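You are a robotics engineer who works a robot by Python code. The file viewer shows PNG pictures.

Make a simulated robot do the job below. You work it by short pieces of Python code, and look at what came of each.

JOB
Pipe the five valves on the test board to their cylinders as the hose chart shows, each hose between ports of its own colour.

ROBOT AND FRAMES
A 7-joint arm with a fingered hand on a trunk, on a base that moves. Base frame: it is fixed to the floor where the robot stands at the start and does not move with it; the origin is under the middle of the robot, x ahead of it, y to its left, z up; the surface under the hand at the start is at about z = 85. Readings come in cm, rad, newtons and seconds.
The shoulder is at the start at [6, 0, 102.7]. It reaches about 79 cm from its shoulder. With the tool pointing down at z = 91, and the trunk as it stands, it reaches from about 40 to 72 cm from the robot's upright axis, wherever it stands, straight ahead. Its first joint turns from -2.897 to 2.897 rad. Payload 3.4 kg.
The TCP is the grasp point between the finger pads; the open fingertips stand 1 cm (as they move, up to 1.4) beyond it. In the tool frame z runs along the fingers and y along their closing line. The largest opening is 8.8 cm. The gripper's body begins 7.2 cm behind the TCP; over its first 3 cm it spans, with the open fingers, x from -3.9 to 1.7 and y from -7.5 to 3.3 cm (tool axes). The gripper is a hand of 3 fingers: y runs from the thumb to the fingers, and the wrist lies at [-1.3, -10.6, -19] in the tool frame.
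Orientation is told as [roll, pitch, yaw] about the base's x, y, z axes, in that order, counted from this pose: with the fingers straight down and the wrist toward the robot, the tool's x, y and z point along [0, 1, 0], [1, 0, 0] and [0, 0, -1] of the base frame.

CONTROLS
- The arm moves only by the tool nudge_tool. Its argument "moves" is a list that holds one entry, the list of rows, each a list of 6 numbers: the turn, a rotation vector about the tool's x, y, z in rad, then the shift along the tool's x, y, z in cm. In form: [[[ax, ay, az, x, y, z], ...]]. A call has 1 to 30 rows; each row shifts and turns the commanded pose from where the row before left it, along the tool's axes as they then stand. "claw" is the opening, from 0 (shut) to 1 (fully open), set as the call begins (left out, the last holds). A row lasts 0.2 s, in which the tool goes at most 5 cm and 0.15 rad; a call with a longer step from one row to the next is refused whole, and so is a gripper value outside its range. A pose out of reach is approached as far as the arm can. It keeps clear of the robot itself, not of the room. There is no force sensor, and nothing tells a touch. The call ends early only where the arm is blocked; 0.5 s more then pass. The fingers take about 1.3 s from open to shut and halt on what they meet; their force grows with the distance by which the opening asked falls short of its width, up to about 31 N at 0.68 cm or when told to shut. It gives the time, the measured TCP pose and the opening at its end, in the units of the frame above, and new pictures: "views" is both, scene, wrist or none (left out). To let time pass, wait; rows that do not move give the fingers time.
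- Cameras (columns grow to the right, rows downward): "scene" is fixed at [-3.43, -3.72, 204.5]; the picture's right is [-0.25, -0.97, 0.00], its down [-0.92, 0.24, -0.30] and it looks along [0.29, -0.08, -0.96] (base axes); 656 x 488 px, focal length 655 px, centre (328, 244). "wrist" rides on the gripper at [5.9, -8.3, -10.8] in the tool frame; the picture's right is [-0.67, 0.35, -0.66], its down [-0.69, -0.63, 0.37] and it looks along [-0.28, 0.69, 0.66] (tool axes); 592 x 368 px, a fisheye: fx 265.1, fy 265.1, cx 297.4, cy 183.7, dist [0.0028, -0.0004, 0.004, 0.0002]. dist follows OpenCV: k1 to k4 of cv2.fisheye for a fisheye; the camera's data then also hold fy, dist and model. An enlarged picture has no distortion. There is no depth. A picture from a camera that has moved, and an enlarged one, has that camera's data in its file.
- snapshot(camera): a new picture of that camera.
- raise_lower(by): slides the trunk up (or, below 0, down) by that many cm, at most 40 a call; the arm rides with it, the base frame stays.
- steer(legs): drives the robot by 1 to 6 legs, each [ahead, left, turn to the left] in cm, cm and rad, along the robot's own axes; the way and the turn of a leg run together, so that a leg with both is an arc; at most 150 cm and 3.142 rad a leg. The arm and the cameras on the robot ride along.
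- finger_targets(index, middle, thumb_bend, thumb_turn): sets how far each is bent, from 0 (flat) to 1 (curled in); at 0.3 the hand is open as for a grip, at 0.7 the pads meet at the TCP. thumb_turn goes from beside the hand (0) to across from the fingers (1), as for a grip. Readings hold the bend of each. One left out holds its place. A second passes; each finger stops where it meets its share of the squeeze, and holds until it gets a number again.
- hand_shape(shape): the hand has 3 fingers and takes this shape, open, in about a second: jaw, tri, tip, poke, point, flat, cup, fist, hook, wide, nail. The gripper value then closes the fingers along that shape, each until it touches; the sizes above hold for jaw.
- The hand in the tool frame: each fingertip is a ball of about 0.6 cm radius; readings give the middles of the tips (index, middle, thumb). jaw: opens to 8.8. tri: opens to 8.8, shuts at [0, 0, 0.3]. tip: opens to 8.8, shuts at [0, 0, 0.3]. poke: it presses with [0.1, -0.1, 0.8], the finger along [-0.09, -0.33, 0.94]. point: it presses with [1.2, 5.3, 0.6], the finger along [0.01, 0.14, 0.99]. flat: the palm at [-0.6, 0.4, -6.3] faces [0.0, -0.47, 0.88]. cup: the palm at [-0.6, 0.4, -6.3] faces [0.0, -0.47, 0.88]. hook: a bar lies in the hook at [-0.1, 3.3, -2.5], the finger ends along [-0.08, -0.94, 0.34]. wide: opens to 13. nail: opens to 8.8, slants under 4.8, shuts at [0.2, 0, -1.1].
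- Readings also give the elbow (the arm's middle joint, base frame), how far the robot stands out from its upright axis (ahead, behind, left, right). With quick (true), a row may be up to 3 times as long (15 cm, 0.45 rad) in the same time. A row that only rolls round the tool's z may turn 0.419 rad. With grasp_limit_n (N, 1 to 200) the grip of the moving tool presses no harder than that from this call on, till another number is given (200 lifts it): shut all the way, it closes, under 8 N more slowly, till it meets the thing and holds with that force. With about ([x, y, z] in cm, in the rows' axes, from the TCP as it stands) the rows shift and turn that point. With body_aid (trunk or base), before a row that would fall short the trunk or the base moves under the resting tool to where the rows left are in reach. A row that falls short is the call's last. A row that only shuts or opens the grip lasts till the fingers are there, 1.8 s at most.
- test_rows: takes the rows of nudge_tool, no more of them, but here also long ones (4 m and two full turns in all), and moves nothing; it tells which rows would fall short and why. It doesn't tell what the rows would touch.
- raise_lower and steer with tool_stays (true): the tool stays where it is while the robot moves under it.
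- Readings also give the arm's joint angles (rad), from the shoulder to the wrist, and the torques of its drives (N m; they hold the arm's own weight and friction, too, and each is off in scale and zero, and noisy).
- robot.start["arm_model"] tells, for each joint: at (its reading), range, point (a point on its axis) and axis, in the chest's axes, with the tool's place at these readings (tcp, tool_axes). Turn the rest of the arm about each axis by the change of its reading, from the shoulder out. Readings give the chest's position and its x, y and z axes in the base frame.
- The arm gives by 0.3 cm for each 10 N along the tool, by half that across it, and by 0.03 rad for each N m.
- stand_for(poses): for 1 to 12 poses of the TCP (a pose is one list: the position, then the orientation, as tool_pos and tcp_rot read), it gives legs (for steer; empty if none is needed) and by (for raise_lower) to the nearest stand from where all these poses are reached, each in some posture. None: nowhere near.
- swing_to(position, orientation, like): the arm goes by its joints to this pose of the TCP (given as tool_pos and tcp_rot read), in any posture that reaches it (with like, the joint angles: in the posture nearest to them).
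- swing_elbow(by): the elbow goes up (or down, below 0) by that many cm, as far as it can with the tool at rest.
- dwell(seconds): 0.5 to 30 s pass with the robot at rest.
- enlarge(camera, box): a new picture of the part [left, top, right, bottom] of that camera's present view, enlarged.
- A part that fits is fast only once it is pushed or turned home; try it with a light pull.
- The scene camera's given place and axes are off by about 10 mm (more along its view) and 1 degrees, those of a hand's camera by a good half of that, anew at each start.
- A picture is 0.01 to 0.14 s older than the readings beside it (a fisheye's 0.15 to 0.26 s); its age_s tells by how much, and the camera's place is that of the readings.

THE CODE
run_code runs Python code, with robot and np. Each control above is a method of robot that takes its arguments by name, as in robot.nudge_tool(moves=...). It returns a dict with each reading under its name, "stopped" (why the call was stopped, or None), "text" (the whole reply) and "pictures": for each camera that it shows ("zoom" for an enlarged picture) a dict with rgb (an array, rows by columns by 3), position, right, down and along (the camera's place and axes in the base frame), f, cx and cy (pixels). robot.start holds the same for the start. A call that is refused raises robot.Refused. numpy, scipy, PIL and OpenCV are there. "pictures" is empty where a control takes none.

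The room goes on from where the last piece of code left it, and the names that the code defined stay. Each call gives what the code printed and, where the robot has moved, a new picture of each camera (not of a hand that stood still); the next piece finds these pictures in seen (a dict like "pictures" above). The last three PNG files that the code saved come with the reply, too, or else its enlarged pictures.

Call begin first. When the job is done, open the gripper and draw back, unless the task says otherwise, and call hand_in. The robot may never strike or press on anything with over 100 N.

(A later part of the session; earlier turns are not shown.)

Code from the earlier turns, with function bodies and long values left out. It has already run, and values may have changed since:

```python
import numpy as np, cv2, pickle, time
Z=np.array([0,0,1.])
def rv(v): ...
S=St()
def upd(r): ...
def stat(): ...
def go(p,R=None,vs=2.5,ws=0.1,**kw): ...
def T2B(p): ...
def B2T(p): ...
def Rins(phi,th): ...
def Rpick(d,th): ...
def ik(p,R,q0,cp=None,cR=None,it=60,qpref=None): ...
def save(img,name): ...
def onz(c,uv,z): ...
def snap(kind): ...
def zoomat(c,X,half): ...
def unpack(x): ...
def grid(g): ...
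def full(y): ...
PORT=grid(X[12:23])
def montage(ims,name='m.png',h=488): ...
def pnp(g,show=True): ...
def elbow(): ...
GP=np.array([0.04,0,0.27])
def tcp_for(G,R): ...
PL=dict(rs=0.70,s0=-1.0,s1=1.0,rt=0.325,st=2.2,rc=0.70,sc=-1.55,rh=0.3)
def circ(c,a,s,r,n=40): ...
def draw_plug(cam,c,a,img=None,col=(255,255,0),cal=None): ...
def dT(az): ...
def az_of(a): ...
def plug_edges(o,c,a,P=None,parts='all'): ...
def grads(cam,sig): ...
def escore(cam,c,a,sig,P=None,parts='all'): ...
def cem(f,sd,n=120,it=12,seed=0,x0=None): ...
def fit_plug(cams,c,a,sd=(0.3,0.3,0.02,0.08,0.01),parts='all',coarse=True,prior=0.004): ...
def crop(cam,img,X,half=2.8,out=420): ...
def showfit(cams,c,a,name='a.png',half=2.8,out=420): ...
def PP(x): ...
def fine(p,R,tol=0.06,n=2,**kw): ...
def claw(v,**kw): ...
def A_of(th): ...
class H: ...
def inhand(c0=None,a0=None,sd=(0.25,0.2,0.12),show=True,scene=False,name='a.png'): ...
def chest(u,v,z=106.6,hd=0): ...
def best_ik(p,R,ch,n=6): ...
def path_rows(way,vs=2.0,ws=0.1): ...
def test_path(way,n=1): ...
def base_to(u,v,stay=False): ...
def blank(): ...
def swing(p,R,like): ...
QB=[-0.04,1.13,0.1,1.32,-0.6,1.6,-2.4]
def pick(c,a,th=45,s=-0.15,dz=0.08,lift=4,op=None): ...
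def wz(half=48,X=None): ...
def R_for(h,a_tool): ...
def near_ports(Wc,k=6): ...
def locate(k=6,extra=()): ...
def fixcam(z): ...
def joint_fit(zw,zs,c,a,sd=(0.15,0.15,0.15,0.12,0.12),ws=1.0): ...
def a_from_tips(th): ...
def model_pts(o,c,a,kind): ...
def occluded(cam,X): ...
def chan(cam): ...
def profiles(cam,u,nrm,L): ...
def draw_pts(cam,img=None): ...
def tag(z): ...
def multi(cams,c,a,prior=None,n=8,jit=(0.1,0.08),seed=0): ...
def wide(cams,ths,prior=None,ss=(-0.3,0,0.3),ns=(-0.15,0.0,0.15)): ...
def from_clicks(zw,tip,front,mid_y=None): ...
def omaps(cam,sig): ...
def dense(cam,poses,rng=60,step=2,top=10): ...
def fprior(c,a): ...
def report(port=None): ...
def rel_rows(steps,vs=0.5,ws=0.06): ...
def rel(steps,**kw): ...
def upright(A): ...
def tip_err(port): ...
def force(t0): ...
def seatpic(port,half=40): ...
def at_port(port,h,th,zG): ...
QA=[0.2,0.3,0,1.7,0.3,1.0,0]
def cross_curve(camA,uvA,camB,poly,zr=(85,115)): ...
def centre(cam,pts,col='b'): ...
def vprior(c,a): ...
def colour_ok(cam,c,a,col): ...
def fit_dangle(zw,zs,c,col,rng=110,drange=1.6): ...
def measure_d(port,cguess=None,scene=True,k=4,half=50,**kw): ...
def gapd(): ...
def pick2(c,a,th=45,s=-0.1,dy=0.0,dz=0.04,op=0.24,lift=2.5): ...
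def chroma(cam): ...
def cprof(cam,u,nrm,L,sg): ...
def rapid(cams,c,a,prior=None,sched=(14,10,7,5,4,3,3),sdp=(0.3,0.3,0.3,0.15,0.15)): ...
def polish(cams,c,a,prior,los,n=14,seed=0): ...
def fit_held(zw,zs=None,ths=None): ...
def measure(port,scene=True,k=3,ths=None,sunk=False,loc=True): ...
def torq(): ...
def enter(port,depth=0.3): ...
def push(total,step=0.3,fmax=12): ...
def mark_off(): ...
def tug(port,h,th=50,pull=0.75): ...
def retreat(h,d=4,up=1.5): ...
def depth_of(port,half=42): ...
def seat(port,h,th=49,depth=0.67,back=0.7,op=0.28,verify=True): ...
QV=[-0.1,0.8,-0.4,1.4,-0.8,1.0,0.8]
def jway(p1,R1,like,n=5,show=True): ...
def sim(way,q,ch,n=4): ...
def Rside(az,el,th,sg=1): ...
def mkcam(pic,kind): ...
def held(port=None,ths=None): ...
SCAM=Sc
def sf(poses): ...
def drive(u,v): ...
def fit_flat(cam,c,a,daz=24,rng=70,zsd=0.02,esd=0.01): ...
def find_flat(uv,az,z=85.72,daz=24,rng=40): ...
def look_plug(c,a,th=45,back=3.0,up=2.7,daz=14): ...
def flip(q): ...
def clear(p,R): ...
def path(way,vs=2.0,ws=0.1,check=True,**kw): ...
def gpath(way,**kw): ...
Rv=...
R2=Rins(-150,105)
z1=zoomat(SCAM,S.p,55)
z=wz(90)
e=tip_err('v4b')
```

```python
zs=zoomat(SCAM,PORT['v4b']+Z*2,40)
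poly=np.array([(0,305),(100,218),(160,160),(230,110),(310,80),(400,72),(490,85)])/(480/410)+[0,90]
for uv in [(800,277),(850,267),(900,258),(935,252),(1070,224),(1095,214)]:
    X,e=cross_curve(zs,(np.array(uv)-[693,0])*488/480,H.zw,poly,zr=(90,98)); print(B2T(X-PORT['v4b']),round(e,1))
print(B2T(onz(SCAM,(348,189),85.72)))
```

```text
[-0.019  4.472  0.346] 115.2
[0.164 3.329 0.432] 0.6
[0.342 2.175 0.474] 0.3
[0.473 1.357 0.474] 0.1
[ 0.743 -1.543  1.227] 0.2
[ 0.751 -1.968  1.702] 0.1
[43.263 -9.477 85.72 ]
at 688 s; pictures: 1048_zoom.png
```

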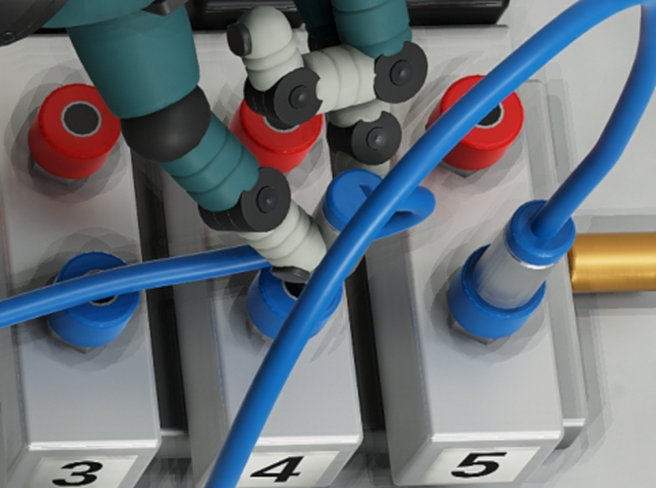

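```python
import inspect, os, time
import re
src={}
for i in range(1,34):
    t=open(f'lib{i}.py').read()
    parts=re.split(r'(?m)^(?=def )',t)
    for p_ in parts:
        m=re.match(r'def (\w+)',p_)
        if m: src[m.group(1)]=(i,p_)
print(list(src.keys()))
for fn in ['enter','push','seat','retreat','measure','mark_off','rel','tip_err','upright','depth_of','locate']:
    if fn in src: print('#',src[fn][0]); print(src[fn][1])
```

```text
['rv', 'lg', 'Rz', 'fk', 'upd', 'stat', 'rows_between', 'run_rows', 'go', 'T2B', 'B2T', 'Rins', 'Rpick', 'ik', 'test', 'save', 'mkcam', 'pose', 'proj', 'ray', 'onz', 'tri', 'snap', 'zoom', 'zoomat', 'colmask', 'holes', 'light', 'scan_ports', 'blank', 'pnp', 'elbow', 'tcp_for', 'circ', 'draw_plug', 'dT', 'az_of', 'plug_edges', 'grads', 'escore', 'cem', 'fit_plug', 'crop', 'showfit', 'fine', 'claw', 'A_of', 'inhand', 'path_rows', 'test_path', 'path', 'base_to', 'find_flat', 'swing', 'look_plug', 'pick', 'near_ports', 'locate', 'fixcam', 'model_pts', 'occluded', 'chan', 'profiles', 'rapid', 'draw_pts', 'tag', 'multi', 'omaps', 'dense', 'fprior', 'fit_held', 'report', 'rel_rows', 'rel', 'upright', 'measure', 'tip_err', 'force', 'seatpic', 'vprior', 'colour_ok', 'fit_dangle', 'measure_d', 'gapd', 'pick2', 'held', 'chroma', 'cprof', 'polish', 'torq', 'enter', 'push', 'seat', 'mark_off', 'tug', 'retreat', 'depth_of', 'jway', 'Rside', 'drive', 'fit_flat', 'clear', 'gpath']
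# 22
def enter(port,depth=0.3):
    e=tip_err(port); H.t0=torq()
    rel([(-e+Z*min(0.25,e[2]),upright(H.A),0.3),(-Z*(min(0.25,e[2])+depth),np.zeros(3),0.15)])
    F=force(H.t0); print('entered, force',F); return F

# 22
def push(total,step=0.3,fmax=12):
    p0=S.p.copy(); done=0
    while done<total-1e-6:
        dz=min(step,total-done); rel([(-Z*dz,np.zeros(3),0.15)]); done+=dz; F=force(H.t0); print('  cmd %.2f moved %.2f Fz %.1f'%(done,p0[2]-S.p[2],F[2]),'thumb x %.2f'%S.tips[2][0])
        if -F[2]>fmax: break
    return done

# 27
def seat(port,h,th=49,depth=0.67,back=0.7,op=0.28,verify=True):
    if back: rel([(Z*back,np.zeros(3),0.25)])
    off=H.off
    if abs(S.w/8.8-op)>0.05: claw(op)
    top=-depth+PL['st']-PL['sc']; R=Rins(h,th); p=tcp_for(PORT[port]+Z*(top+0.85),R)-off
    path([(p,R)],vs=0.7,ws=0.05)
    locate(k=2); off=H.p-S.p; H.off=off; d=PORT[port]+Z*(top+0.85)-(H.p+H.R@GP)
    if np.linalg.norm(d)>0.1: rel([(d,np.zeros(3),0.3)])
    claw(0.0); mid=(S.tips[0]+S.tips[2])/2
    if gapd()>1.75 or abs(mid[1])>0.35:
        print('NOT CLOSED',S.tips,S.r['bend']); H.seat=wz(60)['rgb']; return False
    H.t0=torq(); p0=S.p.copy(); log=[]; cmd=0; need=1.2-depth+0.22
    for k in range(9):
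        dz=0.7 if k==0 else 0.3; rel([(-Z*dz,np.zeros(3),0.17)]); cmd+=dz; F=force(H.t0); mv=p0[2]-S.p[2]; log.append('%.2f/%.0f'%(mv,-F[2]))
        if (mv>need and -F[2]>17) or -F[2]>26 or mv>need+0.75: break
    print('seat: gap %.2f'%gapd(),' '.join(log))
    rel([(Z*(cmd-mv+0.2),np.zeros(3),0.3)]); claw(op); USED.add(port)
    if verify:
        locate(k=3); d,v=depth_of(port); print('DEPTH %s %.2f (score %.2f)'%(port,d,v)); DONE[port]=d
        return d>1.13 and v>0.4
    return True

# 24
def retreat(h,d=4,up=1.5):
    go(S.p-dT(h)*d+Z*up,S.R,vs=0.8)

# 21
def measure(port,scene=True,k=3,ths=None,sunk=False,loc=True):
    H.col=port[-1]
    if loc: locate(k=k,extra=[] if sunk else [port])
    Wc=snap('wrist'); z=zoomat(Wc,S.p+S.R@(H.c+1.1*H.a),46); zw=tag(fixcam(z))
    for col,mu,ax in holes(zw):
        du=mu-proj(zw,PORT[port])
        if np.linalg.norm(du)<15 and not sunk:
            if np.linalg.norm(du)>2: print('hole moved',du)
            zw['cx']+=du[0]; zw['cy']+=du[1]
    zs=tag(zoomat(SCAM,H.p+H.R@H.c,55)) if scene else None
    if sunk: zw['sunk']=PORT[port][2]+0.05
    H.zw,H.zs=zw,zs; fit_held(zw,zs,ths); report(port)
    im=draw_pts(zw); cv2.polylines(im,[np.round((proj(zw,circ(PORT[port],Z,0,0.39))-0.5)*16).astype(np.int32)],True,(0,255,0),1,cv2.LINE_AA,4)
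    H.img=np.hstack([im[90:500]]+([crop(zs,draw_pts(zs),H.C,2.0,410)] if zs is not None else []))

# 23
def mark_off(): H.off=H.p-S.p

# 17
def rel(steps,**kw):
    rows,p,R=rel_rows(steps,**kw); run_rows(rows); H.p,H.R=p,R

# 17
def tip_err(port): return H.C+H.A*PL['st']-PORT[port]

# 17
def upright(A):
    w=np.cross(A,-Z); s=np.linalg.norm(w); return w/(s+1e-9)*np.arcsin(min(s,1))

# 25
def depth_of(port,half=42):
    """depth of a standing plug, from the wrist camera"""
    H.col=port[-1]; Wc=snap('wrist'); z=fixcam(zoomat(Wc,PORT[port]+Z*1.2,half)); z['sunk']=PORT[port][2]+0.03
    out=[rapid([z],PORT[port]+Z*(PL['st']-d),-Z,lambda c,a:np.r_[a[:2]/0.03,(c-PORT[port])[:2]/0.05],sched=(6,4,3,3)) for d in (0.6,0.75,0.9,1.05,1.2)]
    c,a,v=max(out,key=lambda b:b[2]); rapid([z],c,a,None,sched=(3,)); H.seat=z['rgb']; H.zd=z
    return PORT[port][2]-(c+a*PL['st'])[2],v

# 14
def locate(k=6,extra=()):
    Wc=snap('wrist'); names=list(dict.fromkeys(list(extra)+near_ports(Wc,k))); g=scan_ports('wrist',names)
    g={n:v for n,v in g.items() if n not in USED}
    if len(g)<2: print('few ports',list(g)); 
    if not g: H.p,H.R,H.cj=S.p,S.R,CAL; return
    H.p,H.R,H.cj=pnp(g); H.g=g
at 688 s; pictures: none, as the robot has not moved
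```

```python
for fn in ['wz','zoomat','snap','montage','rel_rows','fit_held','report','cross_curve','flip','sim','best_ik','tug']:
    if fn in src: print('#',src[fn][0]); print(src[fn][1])
stat()
Wc=snap('wrist'); z=zoomat(Wc,PORT['v4b']+Z*1.5,70); zs=zoomat(SCAM,PORT['v4b']+Z*2,70)
save(Wc['rgb'],'a.png'); montage([z['rgb'],zs['rgb']],'b.png',560)
sc=snap('scene'); save(sc['rgb'],'c.png')
```

```text
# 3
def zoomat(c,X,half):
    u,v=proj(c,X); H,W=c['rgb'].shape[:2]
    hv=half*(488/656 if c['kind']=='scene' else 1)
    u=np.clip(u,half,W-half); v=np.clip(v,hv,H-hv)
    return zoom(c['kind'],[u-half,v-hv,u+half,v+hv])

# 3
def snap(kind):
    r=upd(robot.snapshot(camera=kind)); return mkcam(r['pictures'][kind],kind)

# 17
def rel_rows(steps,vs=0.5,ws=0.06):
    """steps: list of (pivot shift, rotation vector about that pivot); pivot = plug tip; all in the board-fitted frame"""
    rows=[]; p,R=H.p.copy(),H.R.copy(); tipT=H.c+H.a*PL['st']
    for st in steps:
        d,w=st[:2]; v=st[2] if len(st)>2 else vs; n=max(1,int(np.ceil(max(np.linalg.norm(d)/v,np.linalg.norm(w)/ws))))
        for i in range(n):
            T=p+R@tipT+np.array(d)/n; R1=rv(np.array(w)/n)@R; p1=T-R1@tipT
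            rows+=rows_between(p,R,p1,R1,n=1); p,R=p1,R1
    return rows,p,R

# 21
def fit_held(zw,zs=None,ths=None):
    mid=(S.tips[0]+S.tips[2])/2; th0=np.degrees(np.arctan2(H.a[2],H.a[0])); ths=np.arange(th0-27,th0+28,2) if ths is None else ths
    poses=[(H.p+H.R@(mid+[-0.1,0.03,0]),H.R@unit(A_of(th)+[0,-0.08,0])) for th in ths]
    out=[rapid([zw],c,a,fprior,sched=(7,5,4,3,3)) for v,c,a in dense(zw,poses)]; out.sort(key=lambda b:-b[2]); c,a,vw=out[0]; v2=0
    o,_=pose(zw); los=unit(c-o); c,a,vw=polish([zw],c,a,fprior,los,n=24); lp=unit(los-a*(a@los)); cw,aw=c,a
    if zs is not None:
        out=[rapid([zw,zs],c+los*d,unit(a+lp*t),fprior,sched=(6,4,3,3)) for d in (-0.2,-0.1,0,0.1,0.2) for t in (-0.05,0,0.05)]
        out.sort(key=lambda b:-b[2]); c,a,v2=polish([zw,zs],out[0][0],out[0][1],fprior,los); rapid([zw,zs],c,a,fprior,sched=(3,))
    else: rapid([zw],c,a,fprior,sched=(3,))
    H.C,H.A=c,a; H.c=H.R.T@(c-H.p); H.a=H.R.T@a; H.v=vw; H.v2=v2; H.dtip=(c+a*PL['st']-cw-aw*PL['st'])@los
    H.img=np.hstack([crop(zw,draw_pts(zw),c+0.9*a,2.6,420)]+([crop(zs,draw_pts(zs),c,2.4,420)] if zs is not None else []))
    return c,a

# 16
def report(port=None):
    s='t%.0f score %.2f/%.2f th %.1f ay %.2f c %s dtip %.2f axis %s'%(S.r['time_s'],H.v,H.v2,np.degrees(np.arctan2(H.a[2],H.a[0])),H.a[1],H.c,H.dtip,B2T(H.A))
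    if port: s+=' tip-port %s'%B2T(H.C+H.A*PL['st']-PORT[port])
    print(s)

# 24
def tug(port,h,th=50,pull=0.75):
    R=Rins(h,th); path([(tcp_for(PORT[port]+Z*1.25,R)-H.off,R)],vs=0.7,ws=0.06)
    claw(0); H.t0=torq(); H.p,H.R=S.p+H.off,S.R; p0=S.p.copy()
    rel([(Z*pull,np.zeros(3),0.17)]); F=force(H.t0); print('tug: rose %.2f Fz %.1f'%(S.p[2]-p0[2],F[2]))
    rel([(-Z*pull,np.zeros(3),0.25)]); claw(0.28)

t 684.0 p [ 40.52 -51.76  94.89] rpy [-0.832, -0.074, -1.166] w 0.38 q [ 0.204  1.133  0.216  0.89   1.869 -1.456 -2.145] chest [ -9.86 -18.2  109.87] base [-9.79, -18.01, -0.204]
at 688 s; pictures: a.png, b.png, c.png
```

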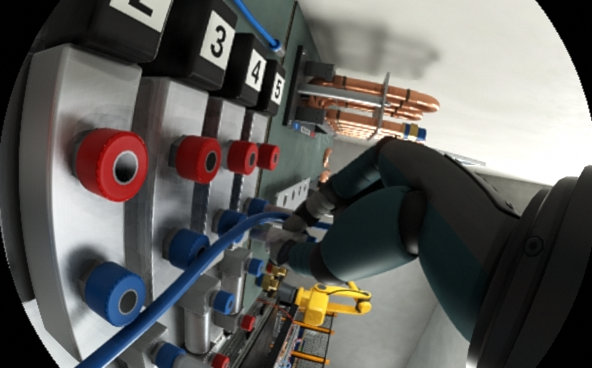

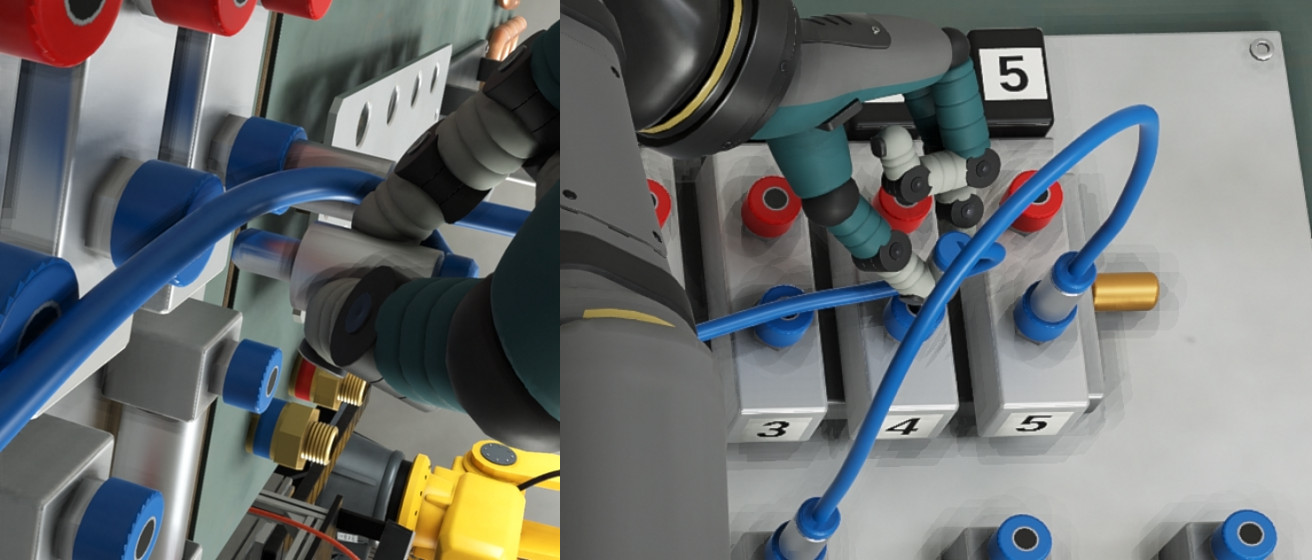

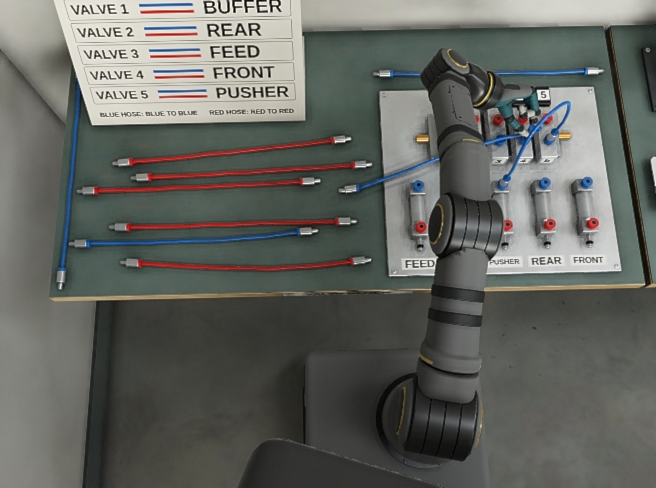

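```python
print(S.tips, S.r['bend'])
for t in S.tips: print(B2T(H.p+H.R@t-PORT['v4b']))
print('cam',B2T(H.p+H.R@np.array([5.9,-8.3,-10.8])), 'C',B2T(H.C-PORT['v4b']), B2T(H.A))
import types
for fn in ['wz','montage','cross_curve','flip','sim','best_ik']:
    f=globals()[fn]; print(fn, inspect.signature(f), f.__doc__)
```

```text
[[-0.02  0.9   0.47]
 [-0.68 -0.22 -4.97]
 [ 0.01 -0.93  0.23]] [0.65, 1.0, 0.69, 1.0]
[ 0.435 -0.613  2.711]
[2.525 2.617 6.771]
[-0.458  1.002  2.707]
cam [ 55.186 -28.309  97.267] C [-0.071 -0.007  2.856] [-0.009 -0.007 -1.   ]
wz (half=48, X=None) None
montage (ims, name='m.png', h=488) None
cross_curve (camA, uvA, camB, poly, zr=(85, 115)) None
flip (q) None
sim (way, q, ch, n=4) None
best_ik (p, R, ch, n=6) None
at 688 s; pictures: none, as the robot has not moved
```

```python
U=dT(0); V=dT(90); t0=torq()
rel([(U*2.0,np.zeros(3),0.4),(-Z*1.0,np.zeros(3),0.4)]); print(force(t0))
Wc=snap('wrist'); z=zoomat(Wc,PORT['v4b']+Z*0.5,90); zs=zoomat(SCAM,PORT['v4b']+Z*2,70)
montage([z['rgb'],zs['rgb']],'b.png',560)
```

```text
[ 0.046 -0.295  0.405]
at 690 s; pictures: scene, wrist, b.png
```

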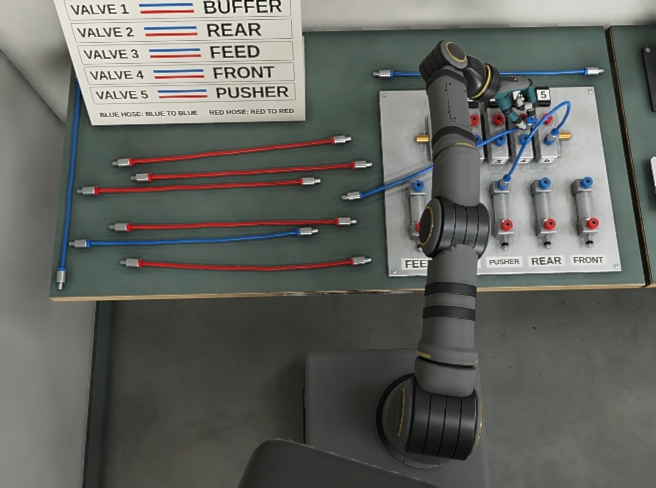

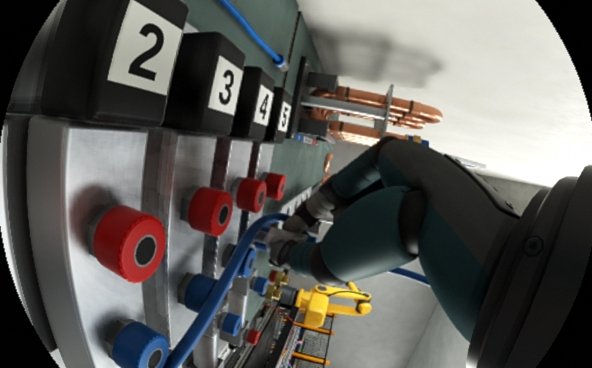

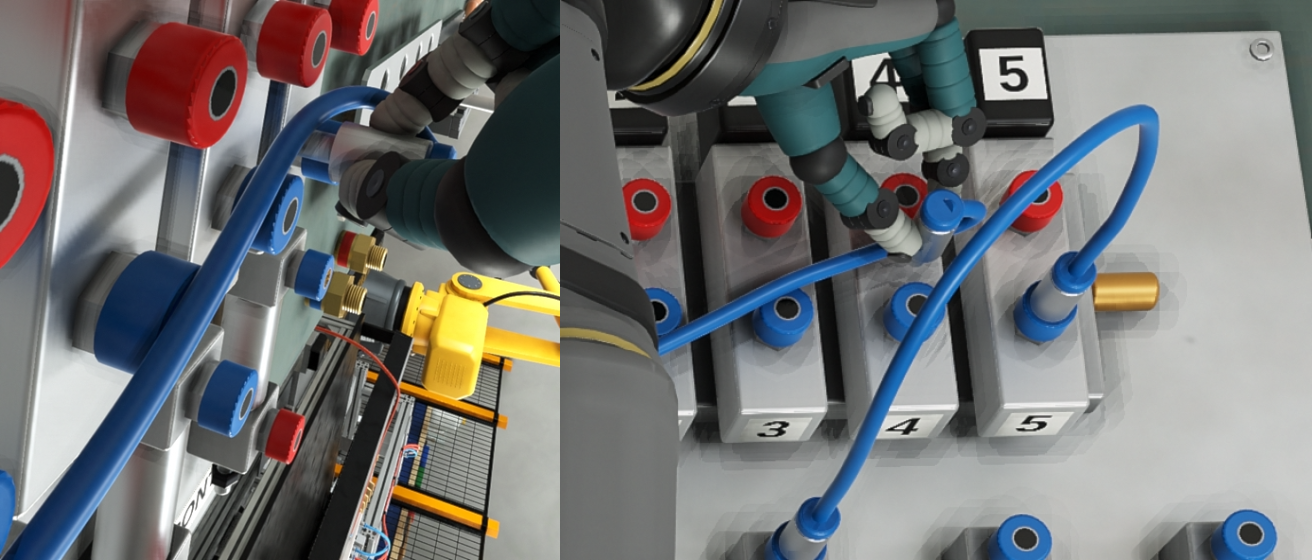

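```python
rel([(-U*0.6,np.zeros(3),0.4),(Z*0.65,np.zeros(3),0.4),(-U*1.32,np.zeros(3),0.4)]); print(force(t0))
Wc=snap('wrist'); z=zoomat(Wc,PORT['v4b']+Z*0.5,70); zs=zoomat(SCAM,PORT['v4b']+Z*2,55)
montage([z['rgb'],zs['rgb']],'b.png',560)
```

```text
[-0.037 -0.342 -0.242]
at 693 s; pictures: scene, wrist, b.png
```

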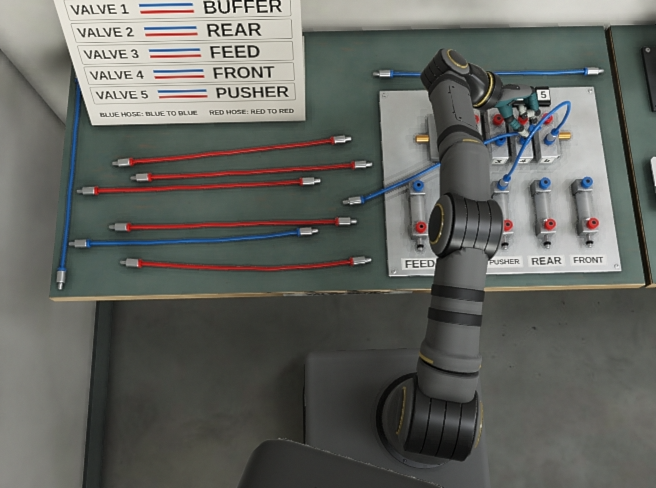

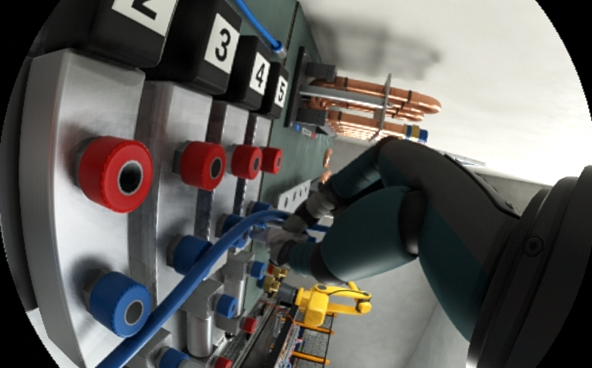

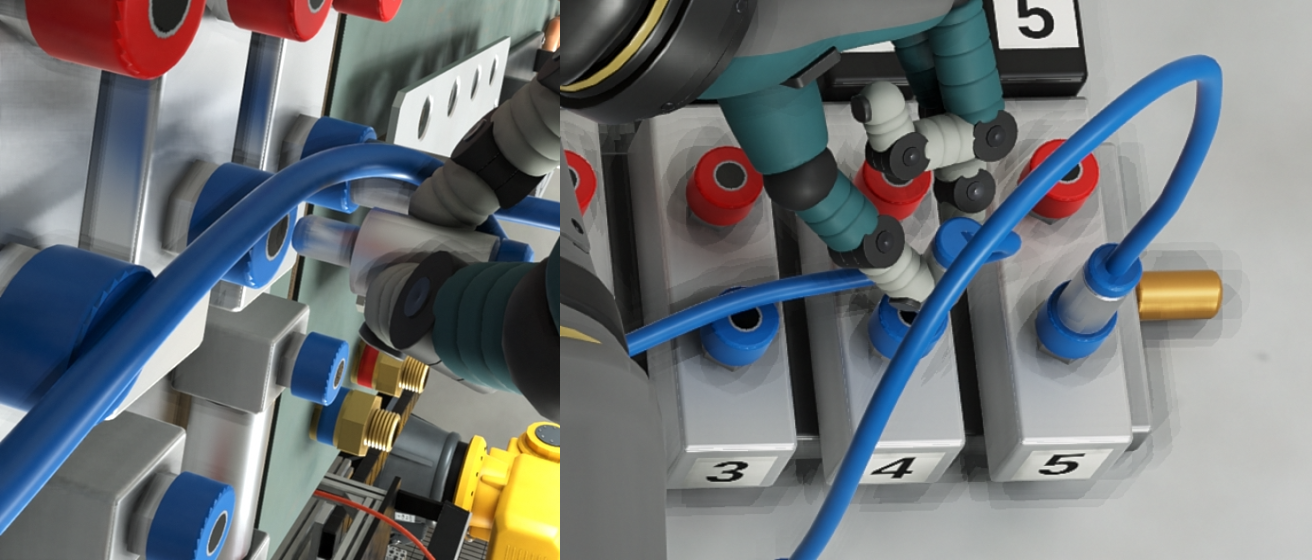

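```python
print('pred tip', B2T(H.p+H.R@(H.c+H.a*PL['st'])-PORT['v4b']), 'off',B2T(H.p-S.p), B2T(H.off))
measure('v4b'); print('off',B2T(H.p-S.p)); save(H.img,'a.png')
```

```text
pred tip [-0.011 -0.022  0.251] off [-0.117  0.282  0.082] [ 0.084  0.147 -0.086]
pnp n 4 rms 1.06 true-read [-0.138  0.146  0.14 ] rot [ 0.003 -0.003 -0.007]
t692 score 0.69/0.48 th 43.8 ay -0.08 c [-0.271  0.131  0.445] dtip 0.18 axis [-0.017 -0.01  -1.   ] tip-port [-0.078 -0.112  0.333]
off [-0.095  0.25   0.169]
at 697 s; pictures: a.png
```

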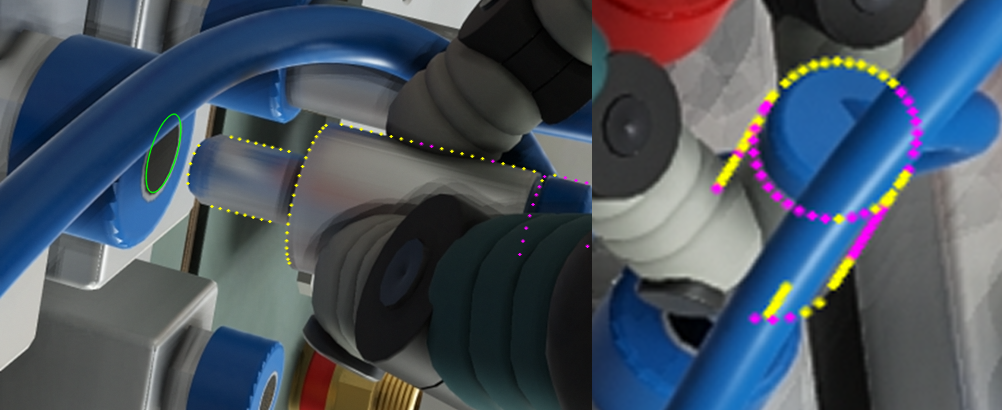

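```python
dd=T2B([0.045,0.05,-0.05]); H.C=H.C+dd; H.p=H.p+dd; mark_off()
F=enter('v4b')
if F[2]>-3:
    push(1.5,0.375,fmax=13)
Wc=snap('wrist'); z=zoomat(Wc,PORT['v4b']+Z*0.8,55); zs=zoomat(SCAM,PORT['v4b']+Z*2,55)
montage([z['rgb'],zs['rgb']],'b.png',560)
```

```text
entered, force [ 0.212  0.87  -1.419]
  cmd 0.38 moved 0.55 Fz 0.1 thumb x -0.48
  cmd 0.75 moved 0.84 Fz -0.2 thumb x -0.34
  cmd 1.12 moved 1.21 Fz 0.2 thumb x -0.48
  cmd 1.50 moved 1.52 Fz 0.0 thumb x -0.53
at 706 s; pictures: scene, wrist, b.png
```

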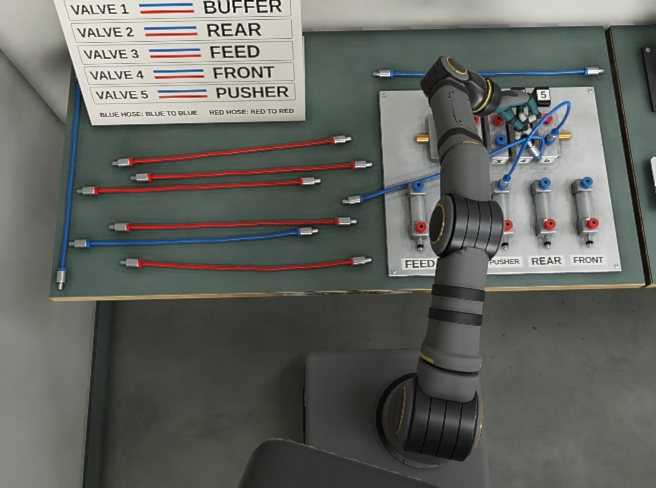

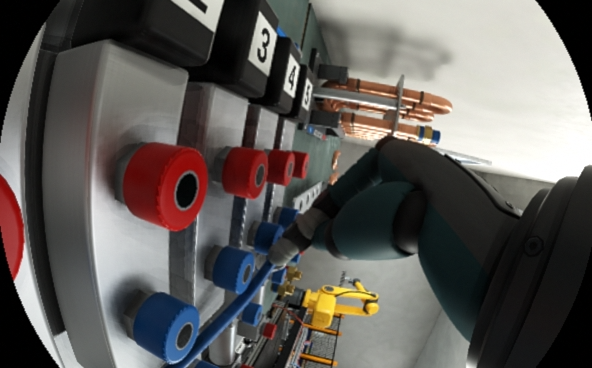

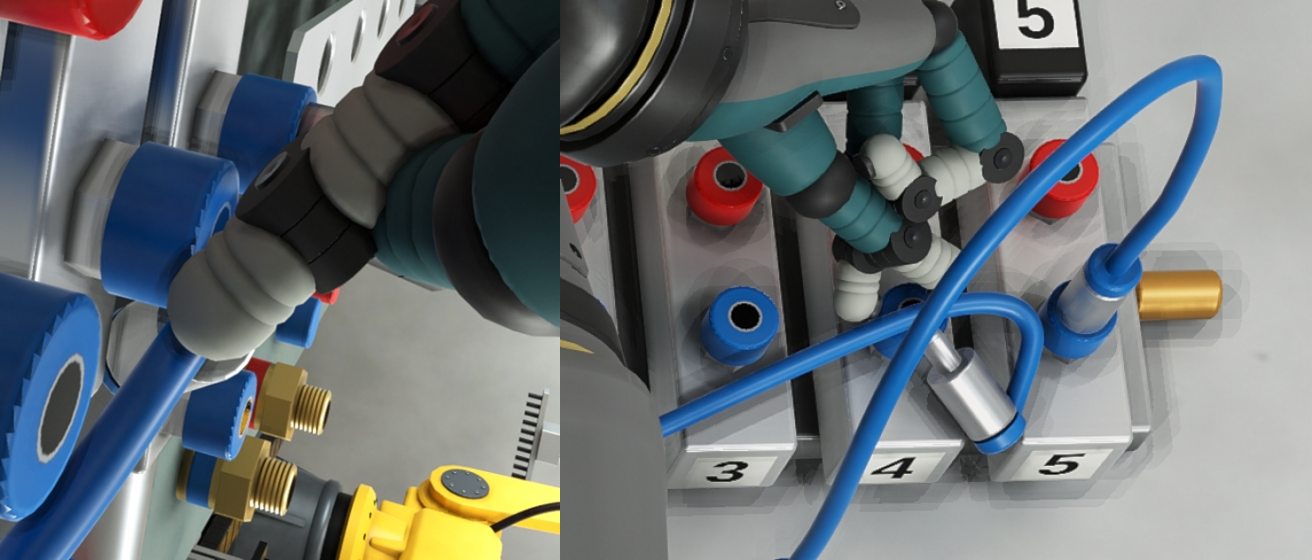

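```python
print(S.tips,S.r['bend'])
go(S.p+Z*2.5+dT(35)*1.0,S.R,vs=0.6); claw(0.3); print(S.tips,S.r['bend'])
go(S.p+Z*4+dT(60)*5,S.R,vs=1.2); stat()
Wc=snap('wrist'); z=zoomat(Wc,PORT['v4b']+Z*0.8,80); zs=zoomat(SCAM,PORT['v4b']+Z*2,55)
montage([z['rgb'],zs['rgb']],'b.png',560)
print('QA',QA,'QB',QB,'QV',QV,'GP',GP)
```

```text
[[ 0.51 -1.58 -0.55]
 [-0.8   0.3  -4.29]
 [-0.53  1.14 -0.21]] [0.78, 0.94, 0.74, 1.0]
[[ 0.02  1.85  0.41]
 [-0.71 -0.29 -3.94]
 [-0.02 -2.02  0.17]] [0.57, 0.93, 0.59, 1.0]
t 710.0 p [ 44.85 -47.74  98.98] rpy [-0.808, -0.071, -1.166] w 2.45 q [ 0.065  1.354  0.255  0.33   1.868 -1.642 -2.398] chest [ -9.85 -18.19 109.87] base [-9.79, -18.01, -0.204]
QA [0.2, 0.3, 0, 1.7, 0.3, 1.0, 0] QB [-0.04, 1.13, 0.1, 1.32, -0.6, 1.6, -2.4] QV [-0.1, 0.8, -0.4, 1.4, -0.8, 1.0, 0.8] GP [0.04 0.   0.27]
at 710 s; pictures: scene, wrist, b.png
```

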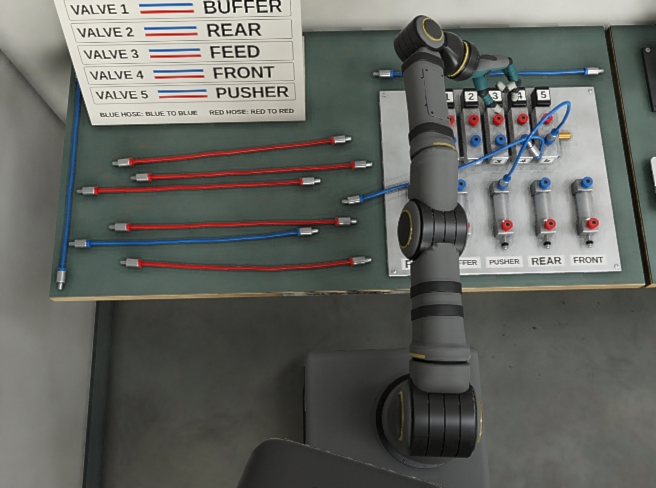

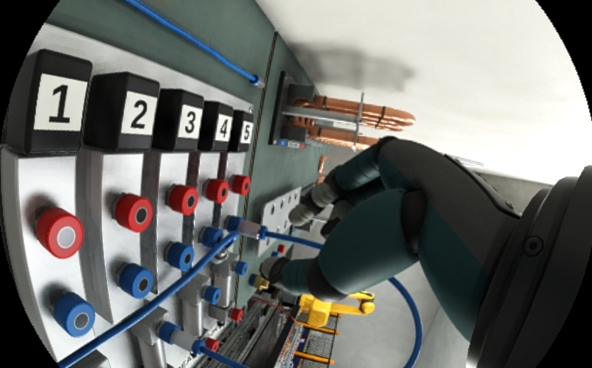

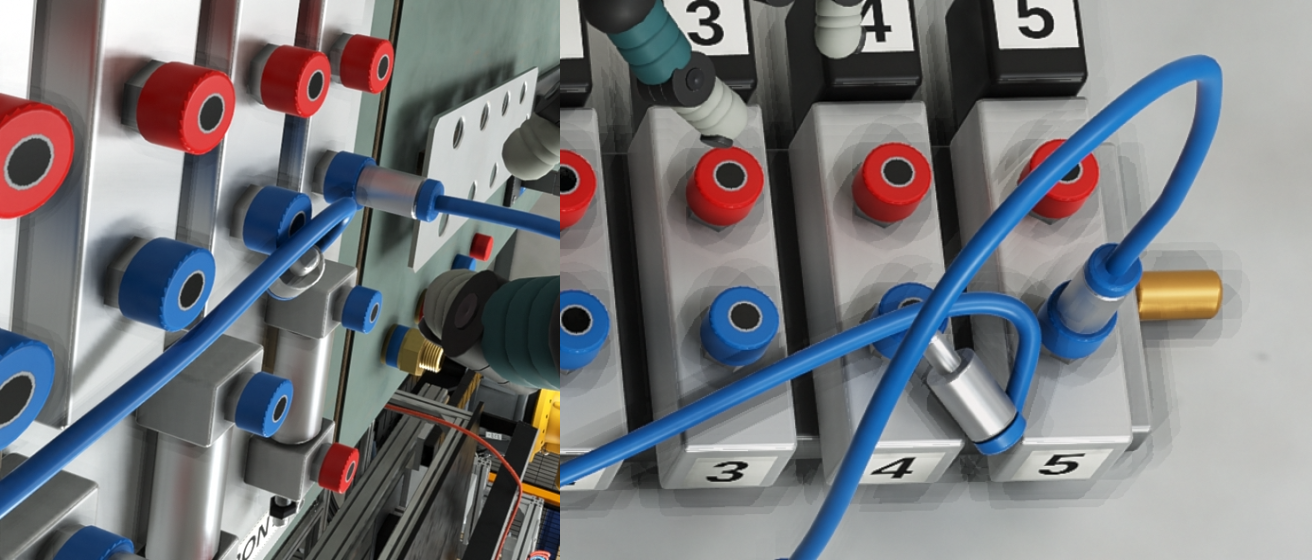

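```python
import dis
print(chest(-8,-20,110))
def Rp(az,el,th): return Rpick(dT(az)*np.cos(np.radians(el))+Z*np.sin(np.radians(el)),th)
def W(g,R): return (tcp_for(T2B(g),R),R)
th=45
wayA=[W((41,-10.5,85.7),Rp(103,0,th)),W((43,-12,100),Rp(103,10,th)),W((45,-13,118),Rside(100,25,th,-1)),W((44,-6,132),Rside(90,25,th,-1)),W((44,-6,132),Rside(20,15,th,-1)),W((44,-6,130),Rside(-50,0,th,-1)),W((46,-20,112),Rside(-60,-45,th,-1)),W((52,-36,100),Rins(-140,th)),W((50.1,-42.5,95),Rins(-140,th))]
wayB=[W((41,-10.5,85.7),Rp(103,0,th)),W((43,-12,100),Rp(103,10,th)),W((45,-13,118),Rp(100,25,th)),W((44,-6,132),Rp(80,25,th)),W((44,-6,132),Rp(10,15,th)),W((44,-6,130),Rside(-50,0,th,-1)),W((46,-20,112),Rside(-60,-45,th,-1)),W((52,-36,100),Rins(-140,th)),W((50.1,-42.5,95),Rins(-140,th))]
for way in (wayA,wayB):
    ch=chest(-6,-20,110); q=ik(way[0][0],way[0][1],QA,ch[0],ch[1],qpref=np.array(QA))[0]; print('start',q); sim(way,q,ch)
```

```text
(array([-11.957, -17.918, 110.   ]), array([[ 0.978,  0.206,  0.   ],
       [-0.206,  0.978,  0.   ],
       [ 0.   ,  0.   ,  1.   ]]))
start [ 0.618  0.837  0.437  2.015  1.484  0.617 -1.686]
[ 41.049 -10.714  85.863] q [ 0.634  0.843  0.454  2.016  1.476  0.606 -1.687] err 0.00 elbow [ 18.274 -31.571 125.041] wrist [ 33.952 -27.043  98.392]
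[ 43.055 -12.238 100.122] q [ 0.684  0.529  0.461  1.957  1.24   0.897 -1.12 ] err 0.00 elbow [ 13.285 -28.857 130.941] wrist [ 36.397 -30.476 109.972]
[ 44.874 -13.224 117.907] q [ 0.88   0.873  0.832  2.083  2.122  1.774 -2.696] err 0.01 elbow [ 15.687 -34.955 124.975] wrist [ 34.011 -23.774 102.267]
[ 43.837  -6.199 131.907] q [ 1.055  0.479  1.351  2.201  2.685  1.564 -2.824] err 0.01 elbow [  9.236 -29.415 132.784] wrist [ 31.309 -14.705 116.265]
[ 43.745  -5.92  131.943] q [ 1.904  0.293  2.566  2.566  2.862  1.67  -3.002] err 49.52 elbow [  0.289 -25.181 135.781] wrist [ 17.943  -7.083 117.416]
[ 43.984  -5.728 130.   ] q [ 1.718  0.464  2.566  2.566  2.862  1.928 -3.002] err 86.55 elbow [  0.599 -29.318 134.591] wrist [ 15.014  -5.507 120.389]
[ 46.063 -19.784 112.155] q [ 2.862  0.08   2.566  2.517  2.862  0.086 -3.002] err 90.28 elbow [  1.353 -21.637 136.209] wrist [ 23.081 -27.243 114.462]
[ 52.125 -35.895 100.219] q [ 2.846 -1.13   2.434  0.833  2.786 -1.31  -2.503] err 0.03 elbow [ 24.31  -15.    118.781] wrist [ 54.906 -19.726 114.531]
[ 50.225 -42.395  95.219] q [ 2.862 -1.166  2.363  1.013  2.835 -1.073 -2.492] err 1.37 elbow [ 24.668 -15.5   118.025] wrist [ 53.113 -25.259 109.533]
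start [ 0.618  0.837  0.437  2.015  1.484  0.617 -1.686]
[ 41.049 -10.714  85.863] q [ 0.634  0.843  0.454  2.016  1.476  0.606 -1.687] err 0.00 elbow [ 18.274 -31.571 125.041] wrist [ 33.952 -27.043  98.392]
[ 43.055 -12.238 100.122] q [ 0.684  0.529  0.461  1.957  1.24   0.897 -1.12 ] err 0.00 elbow [ 13.285 -28.857 130.941] wrist [ 36.397 -30.476 109.972]
[ 45.046 -13.263 118.055] q [ 0.763  0.315  0.501  1.748  1.269  1.194 -0.599] err 0.00 elbow [  9.122 -26.412 133.844] wrist [ 37.79  -33.094 123.355]
[ 43.954  -6.263 132.055] q [ 0.741 -0.201  0.574  1.809  1.382  0.912 -0.086] err 0.00 elbow [ -0.411 -17.079 136.117] wrist [ 30.353 -22.418 137.354]
[ 43.75   -6.044 132.1  ] q [ 1.428 -1.149  0.934  1.598  0.657  1.03   1.595] err 0.00 elbow [ -0.447   3.024 122.565] wrist [ 25.096   1.412 140.496]
[ 43.984  -5.728 130.   ] q [ 2.137 -1.466  1.371  0.666 -0.642  1.773  1.144] err 0.03 elbow [ 16.751  -0.049 113.426] wrist [ 44.364  13.291 119.438]
[ 46.063 -19.784 112.155] q [ 2.167 -1.293  1.844  1.046 -0.399  1.634  1.134] err 0.01 elbow [ 17.002  -0.968 116.274] wrist [ 48.101   1.729 114.8  ]
[ 52.125 -35.895 100.219] q [ 2.747 -1.239  2.103  0.834 -0.019  1.287  0.516] err 0.01 elbow [ 24.455 -13.092 116.863] wrist [ 54.903 -19.731 114.543]
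[ 50.225 -42.395  95.219] q [ 2.758 -1.335  1.989  1.014  0.141  1.058  0.452] err 0.01 elbow [ 25.019 -13.343 114.751] wrist [ 53.006 -26.233 109.542]
at 710 s; pictures: none, as the robot has not moved
```

```python
wayB=[W((41,-10.5,85.7),Rp(103,0,th)),W((43,-12,100),Rp(103,10,th)),W((45,-13,118),Rp(100,20,th)),W((45,-6,128),Rp(80,15,th)),W((45,-6,128),Rp(10,5,th)),W((45,-6,126),Rside(-45,-10,th,-1)@rv(A_of(th)*0.0)),W((46,-20,112),Rside(-60,-45,th,-1)),W((52,-36,100),Rins(-140,th)),W((50.1,-42.5,95),Rins(-140,th))]
for b in [(-18,-20,110),(-14,-10,110),(-14,-30,110)]:
    ch=chest(*b); q=ik(wayB[0][0],wayB[0][1],QA,ch[0],ch[1],qpref=np.array(QA))[0]; print('start',b,q); sim(wayB,q,ch)
```

```text
start (-18, -20, 110) [ 0.511  1.119  0.508  1.421  0.968  0.589 -1.101]
[ 41.049 -10.714  85.863] q [ 0.512  1.12   0.509  1.422  0.967  0.588 -1.101] err 0.00 elbow [ 10.455 -30.721 118.66 ] wrist [ 33.951 -27.044  98.389]
[ 43.055 -12.238 100.122] q [ 0.526  0.911  0.486  1.317  0.931  0.882 -0.743] err 0.00 elbow [  8.276 -29.919 123.587] wrist [ 36.397 -30.477 109.971]
[ 45.045 -13.258 118.078] q [ 0.504  0.778  0.485  1.013  0.923  1.121 -0.278] err 0.00 elbow [  6.745 -28.529 126.426] wrist [ 37.697 -32.566 124.949]
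[ 44.956  -6.25  128.1  ] q [0.308 0.383 0.396 1.211 0.778 0.73  0.181] err 0.00 elbow [  0.543 -22.632 132.992] wrist [ 31.564 -21.226 136.491]
[ 44.771  -6.04  128.143] q [-0.619  0.485 -0.201  0.948 -0.826  1.221  2.264] err 0.02 elbow [  0.781 -11.844 131.494] wrist [ 27.81    1.713 139.379]
[ 44.962  -5.732 126.038] q [-0.71   1.325 -0.752  0.348 -1.334  1.844  1.238] err 8.56 elbow [  9.201  -4.958 113.941] wrist [ 35.802  11.297 116.116]
[ 46.063 -19.784 112.155] q [-0.455  1.337 -0.465  0.348 -1.066  1.888  1.116] err 7.83 elbow [ 12.129  -9.978 113.079] wrist [ 41.483   0.723 113.713]
[ 52.125 -35.895 100.219] q [-0.036  1.313 -0.157  0.348 -0.763  1.5    0.641] err 10.19 elbow [ 14.113 -19.642 113.365] wrist [ 45.356 -19.663 114.046]
[ 50.225 -42.395  95.219] q [ 0.071  1.389 -0.166  0.348 -0.767  1.382  0.638] err 9.72 elbow [ 14.181 -22.468 111.396] wrist [ 45.199 -25.889 109.73 ]
start (-14, -10, 110) [ 0.666  1.047  0.375  1.494  0.992  0.796 -1.221]
[ 41.049 -10.714  85.863] q [ 0.67   1.049  0.381  1.494  0.986  0.793 -1.219] err 0.00 elbow [ 11.803 -24.048 120.231] wrist [ 33.951 -27.044  98.39 ]
[ 43.055 -12.238 100.122] q [ 0.688  0.864  0.383  1.36   0.944  1.092 -0.849] err 0.00 elbow [  9.781 -22.94  124.507] wrist [ 36.397 -30.477 109.971]
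[ 45.045 -13.258 118.078] q [ 0.691  0.752  0.424  1.039  0.965  1.331 -0.369] err 0.00 elbow [  8.445 -21.747 126.897] wrist [ 37.697 -32.565 124.949]
[ 44.956  -6.25  128.1  ] q [ 0.62   0.274  0.432  1.358  0.966  0.927 -0.055] err 0.00 elbow [  1.083 -14.714 134.248] wrist [ 31.563 -21.225 136.491]
[ 44.771  -6.04  128.143] q [ 0.354  0.164  0.768  1.431 -1.061  1.107  2.341] err 0.03 elbow [ -0.817 -10.14  135.308] wrist [ 27.81    1.713 139.38 ]
[ 44.962  -5.732 126.038] q [-0.453  1.109 -0.007  0.585 -2.074  1.954  1.353] err 0.01 elbow [ 14.416   0.801 118.546] wrist [ 42.549  14.399 118.107]
[ 46.063 -19.784 112.155] q [-0.212  1.297 -0.027  0.35  -1.55   1.851  1.119] err 0.03 elbow [ 17.5    -4.661 113.751] wrist [ 48.072   1.729 114.797]
[ 52.125 -35.895 100.219] q [ 0.17   1.419  0.129  0.15  -1.08   1.47   0.493] err 6.39 elbow [ 18.017 -14.041 110.577] wrist [ 48.657 -19.12  114.038]
[ 50.225 -42.395  95.219] q [ 0.282  1.499  0.094  0.15  -1.047  1.337  0.492] err 6.16 elbow [ 17.338 -17.021 108.483] wrist [ 47.376 -25.586 109.469]
start (-14, -30, 110) [ 0.608  1.206  0.865  1.668  0.854  0.183 -1.122]
[ 41.049 -10.714  85.863] q [ 0.609  1.208  0.867  1.669  0.854  0.181 -1.124] err 0.00 elbow [ 14.175 -42.283 117.183] wrist [ 33.951 -27.044  98.389]
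[ 43.055 -12.238 100.122] q [ 0.614  0.862  0.815  1.628  0.898  0.529 -0.769] err 0.00 elbow [ 10.919 -40.287 125.175] wrist [ 36.397 -30.477 109.971]
[ 45.045 -13.258 118.078] q [ 0.611  0.609  0.803  1.408  0.902  0.801 -0.31 ] err 0.00 elbow [  7.291 -37.696 130.014] wrist [ 37.697 -32.566 124.949]
[ 44.956  -6.25  128.1  ] q [0.26  0.266 0.595 1.39  0.572 0.505 0.433] err 0.00 elbow [  1.85  -30.668 134.392] wrist [ 31.565 -21.227 136.491]
[ 44.771  -6.04  128.143] q [-0.717  0.647  0.022  0.686 -1.006  1.496  2.349] err 0.02 elbow [  5.917 -17.884 128.735] wrist [ 27.809   1.713 139.379]
[ 44.962  -5.732 126.038] q [-0.795  1.433 -0.519  0.086 -1.634  1.996  1.041] err 11.30 elbow [ 11.626 -12.534 110.643] wrist [ 32.971   9.756 115.551]
[ 46.063 -19.784 112.155] q [-0.571  1.461 -0.29   0.086 -1.297  2.007  1.   ] err 10.02 elbow [ 14.676 -16.694 109.611] wrist [ 40.627   0.223 113.733]
[ 52.125 -35.895 100.219] q [-0.172  1.45   0.039  0.086 -0.98   1.744  0.651] err 6.68 elbow [ 17.918 -25.427 109.747] wrist [ 48.395 -20.17  114.227]
[ 50.225 -42.395  95.219] q [-0.063  1.531  0.017  0.086 -0.966  1.626  0.651] err 5.89 elbow [ 18.164 -28.342 107.635] wrist [ 49.29  -26.392 109.614]
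at 710 s; pictures: none, as the robot has not moved
```

```python
def Rg(az,el,rho,th):
    """plug axis toward (az,el); rho=0 hand above, +90 = Rside(sg=-1), -90 = Rside(sg=+1)"""
    a=dT(az)*np.cos(np.radians(el))+Z*np.sin(np.radians(el)); up=-dT(az)*np.sin(np.radians(el))+Z*np.cos(np.radians(el))
    n=-up*np.cos(np.radians(rho))+dT(az-90)*np.sin(np.radians(rho)); c,s=np.cos(np.radians(th)),np.sin(np.radians(th))
    x=c*a-s*n; z=s*a+c*n; return np.array([x,np.cross(z,x),z]).T
print(np.abs(Rg(-50,-90,90,45)-Rins(-140,45)).max(), np.abs(Rg(30,10,0,45)-Rp(30,10,45)).max(), np.abs(Rg(30,10,-90,45)-Rside(30,10,45,1)).max())
wayB=[W((41,-10.5,85.7),Rg(103,0,0,th)),W((43,-12,100),Rg(103,10,0,th)),W((45,-13,118),Rg(100,20,0,th)),W((48,-6,128),Rg(80,10,10,th)),W((50,-6,126),Rg(20,-5,25,th)),W((50,-10,116),Rg(-20,-30,50,th)),W((50,-22,108),Rg(-40,-60,70,th)),W((53,-36,100),Rins(-140,th)),W((50.1,-42.5,95),Rins(-140,th))]
for b in [(-12,-18,110),(-7,-20,110)]:
    ch=chest(*b); q=ik(wayB[0][0],wayB[0][1],QA,ch[0],ch[1],qpref=np.array(QA))[0]; print('start',b,q); sim(wayB,q,ch)
```

```text
5.551115123125783e-17 2.220446049250313e-16 2.220446049250313e-16
start (-12, -18, 110) [ 0.638  0.981  0.497  1.725  1.161  0.591 -1.368]
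[ 41.049 -10.714  85.863] q [ 0.645  0.984  0.506  1.726  1.153  0.585 -1.366] err 0.00 elbow [ 13.728 -30.761 121.921] wrist [ 33.951 -27.044  98.39 ]
[ 43.055 -12.238 100.122] q [ 0.663  0.729  0.489  1.64   1.054  0.895 -0.932] err 0.00 elbow [ 10.52  -28.85  127.414] wrist [ 36.397 -30.477 109.972]
[ 45.045 -13.258 118.078] q [ 0.685  0.542  0.513  1.391  1.051  1.141 -0.448] err 0.00 elbow [  7.529 -26.871 130.779] wrist [ 37.697 -32.565 124.95 ]
[ 47.93   -6.235 128.12 ] q [ 0.507  0.179  0.531  1.498  0.957  0.594 -0.13 ] err 0.00 elbow [  1.519 -20.194 135.119] wrist [ 32.753 -19.729 135.969]
[ 49.783  -6.006 126.166] q [-0.266  0.365  0.335  1.299 -1.385  1.203  2.182] err 0.02 elbow [  5.673 -13.724 133.187] wrist [ 31.851   3.308 134.274]
[ 49.913  -9.836 116.2  ] q [-0.515  1.305  0.016  0.068 -1.44   1.874  1.466] err 1.29 elbow [ 16.691  -5.187 113.56 ] wrist [ 42.616   9.459 123.044]
[ 50.051 -21.843 108.218] q [-0.28   1.402 -0.072  0.068 -1.201  1.859  1.019] err 2.06 elbow [ 19.354 -11.026 111.013] wrist [ 48.695  -2.479 117.542]
[ 53.125 -35.895 100.219] q [ 0.028  1.46   0.05   0.068 -1.005  1.598  0.528] err 4.84 elbow [ 20.317 -18.621 109.491] wrist [ 51.189 -19.562 114.249]
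[ 50.225 -42.395  95.219] q [ 0.142  1.542  0.017  0.068 -0.98   1.47   0.528] err 4.10 elbow [ 19.938 -21.672 107.344] wrist [ 50.795 -26.092 109.562]
start (-7, -20, 110) [ 0.628  0.862  0.461  1.972  1.439  0.597 -1.642]
[ 41.049 -10.714  85.863] q [ 0.643  0.868  0.478  1.974  1.43   0.585 -1.642] err 0.00 elbow [ 17.497 -31.89  124.511] wrist [ 33.952 -27.043  98.391]
[ 43.055 -12.238 100.122] q [ 0.685  0.562  0.478  1.912  1.213  0.884 -1.091] err 0.00 elbow [ 12.809 -29.242 130.432] wrist [ 36.397 -30.476 109.972]
[ 45.045 -13.258 118.078] q [ 0.738  0.321  0.504  1.686  1.189  1.15  -0.565] err 0.00 elbow [  8.387 -26.279 133.777] wrist [ 37.696 -32.565 124.95 ]
[ 47.93   -6.235 128.12 ] q [ 0.62  -0.047  0.609  1.725  1.141  0.613 -0.215] err 0.00 elbow [  1.507 -19.373 136.168] wrist [ 32.753 -19.729 135.969]
[ 49.783  -6.006 126.166] q [ 1.571 -1.042  1.299  1.476  0.27   0.812  1.436] err 0.00 elbow [  2.374   1.96  123.975] wrist [ 31.848   3.307 134.27 ]
[ 49.913  -9.836 116.2  ] q [ 2.114 -1.29   1.602  0.783 -0.027  1.603  1.439] err 0.01 elbow [ 14.949  -0.375 117.142] wrist [ 43.835   9.823 123.315]
[ 50.051 -21.843 108.218] q [ 2.376 -1.29   1.837  0.82  -0.077  1.565  1.023] err 0.01 elbow [ 19.587  -4.934 116.382] wrist [ 50.694  -2.3   117.791]
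[ 53.125 -35.895 100.219] q [ 2.862 -1.401  1.887  0.504  0.248  1.442  0.455] err 0.97 elbow [ 24.811 -16.054 113.367] wrist [ 55.898 -19.01  114.541]
[ 50.225 -42.395  95.219] q [ 2.787 -1.403  1.906  0.916  0.253  1.112  0.414] err 0.02 elbow [ 24.446 -14.102 113.258] wrist [ 53.004 -26.233 109.542]
at 710 s; pictures: none, as the robot has not moved
```

```python
path([(T2B([52,-28,108]),S.R),(T2B([45,-20,116]),Rins(-120,55))],vs=2.5)
drive(-18,-20); print(B2T(S.p))
p,R=W((36,-12,112),Rg(103,0,0,45)); swing(p,R,[0.5,0.8,0.4,1.4,0.9,0.9,-0.7]); stat()
c,a,zs,v=find_flat((41,-11.5),103); save(H.find,'a.png')
```

```text
[ 32.809 -20.161 115.93 ]
swing q [ 0.597  0.361  0.473  1.63   0.916  0.942 -0.606] elbow [ -0.967 -25.693 133.03 ]
t 718.4 p [ 32.82 -19.43 112.3 ] rpy [0.783, -0.004, 0.016] w 2.48 q [ 0.597  0.361  0.473  1.63   0.916  0.942 -0.606] chest [-21.69 -16.01 109.74] base [-21.82, -15.92, -0.203]
plug [ 40.961 -10.473  85.72 ] az 98.4 score 0.79
at 718 s; pictures: scene, wrist, a.png
```

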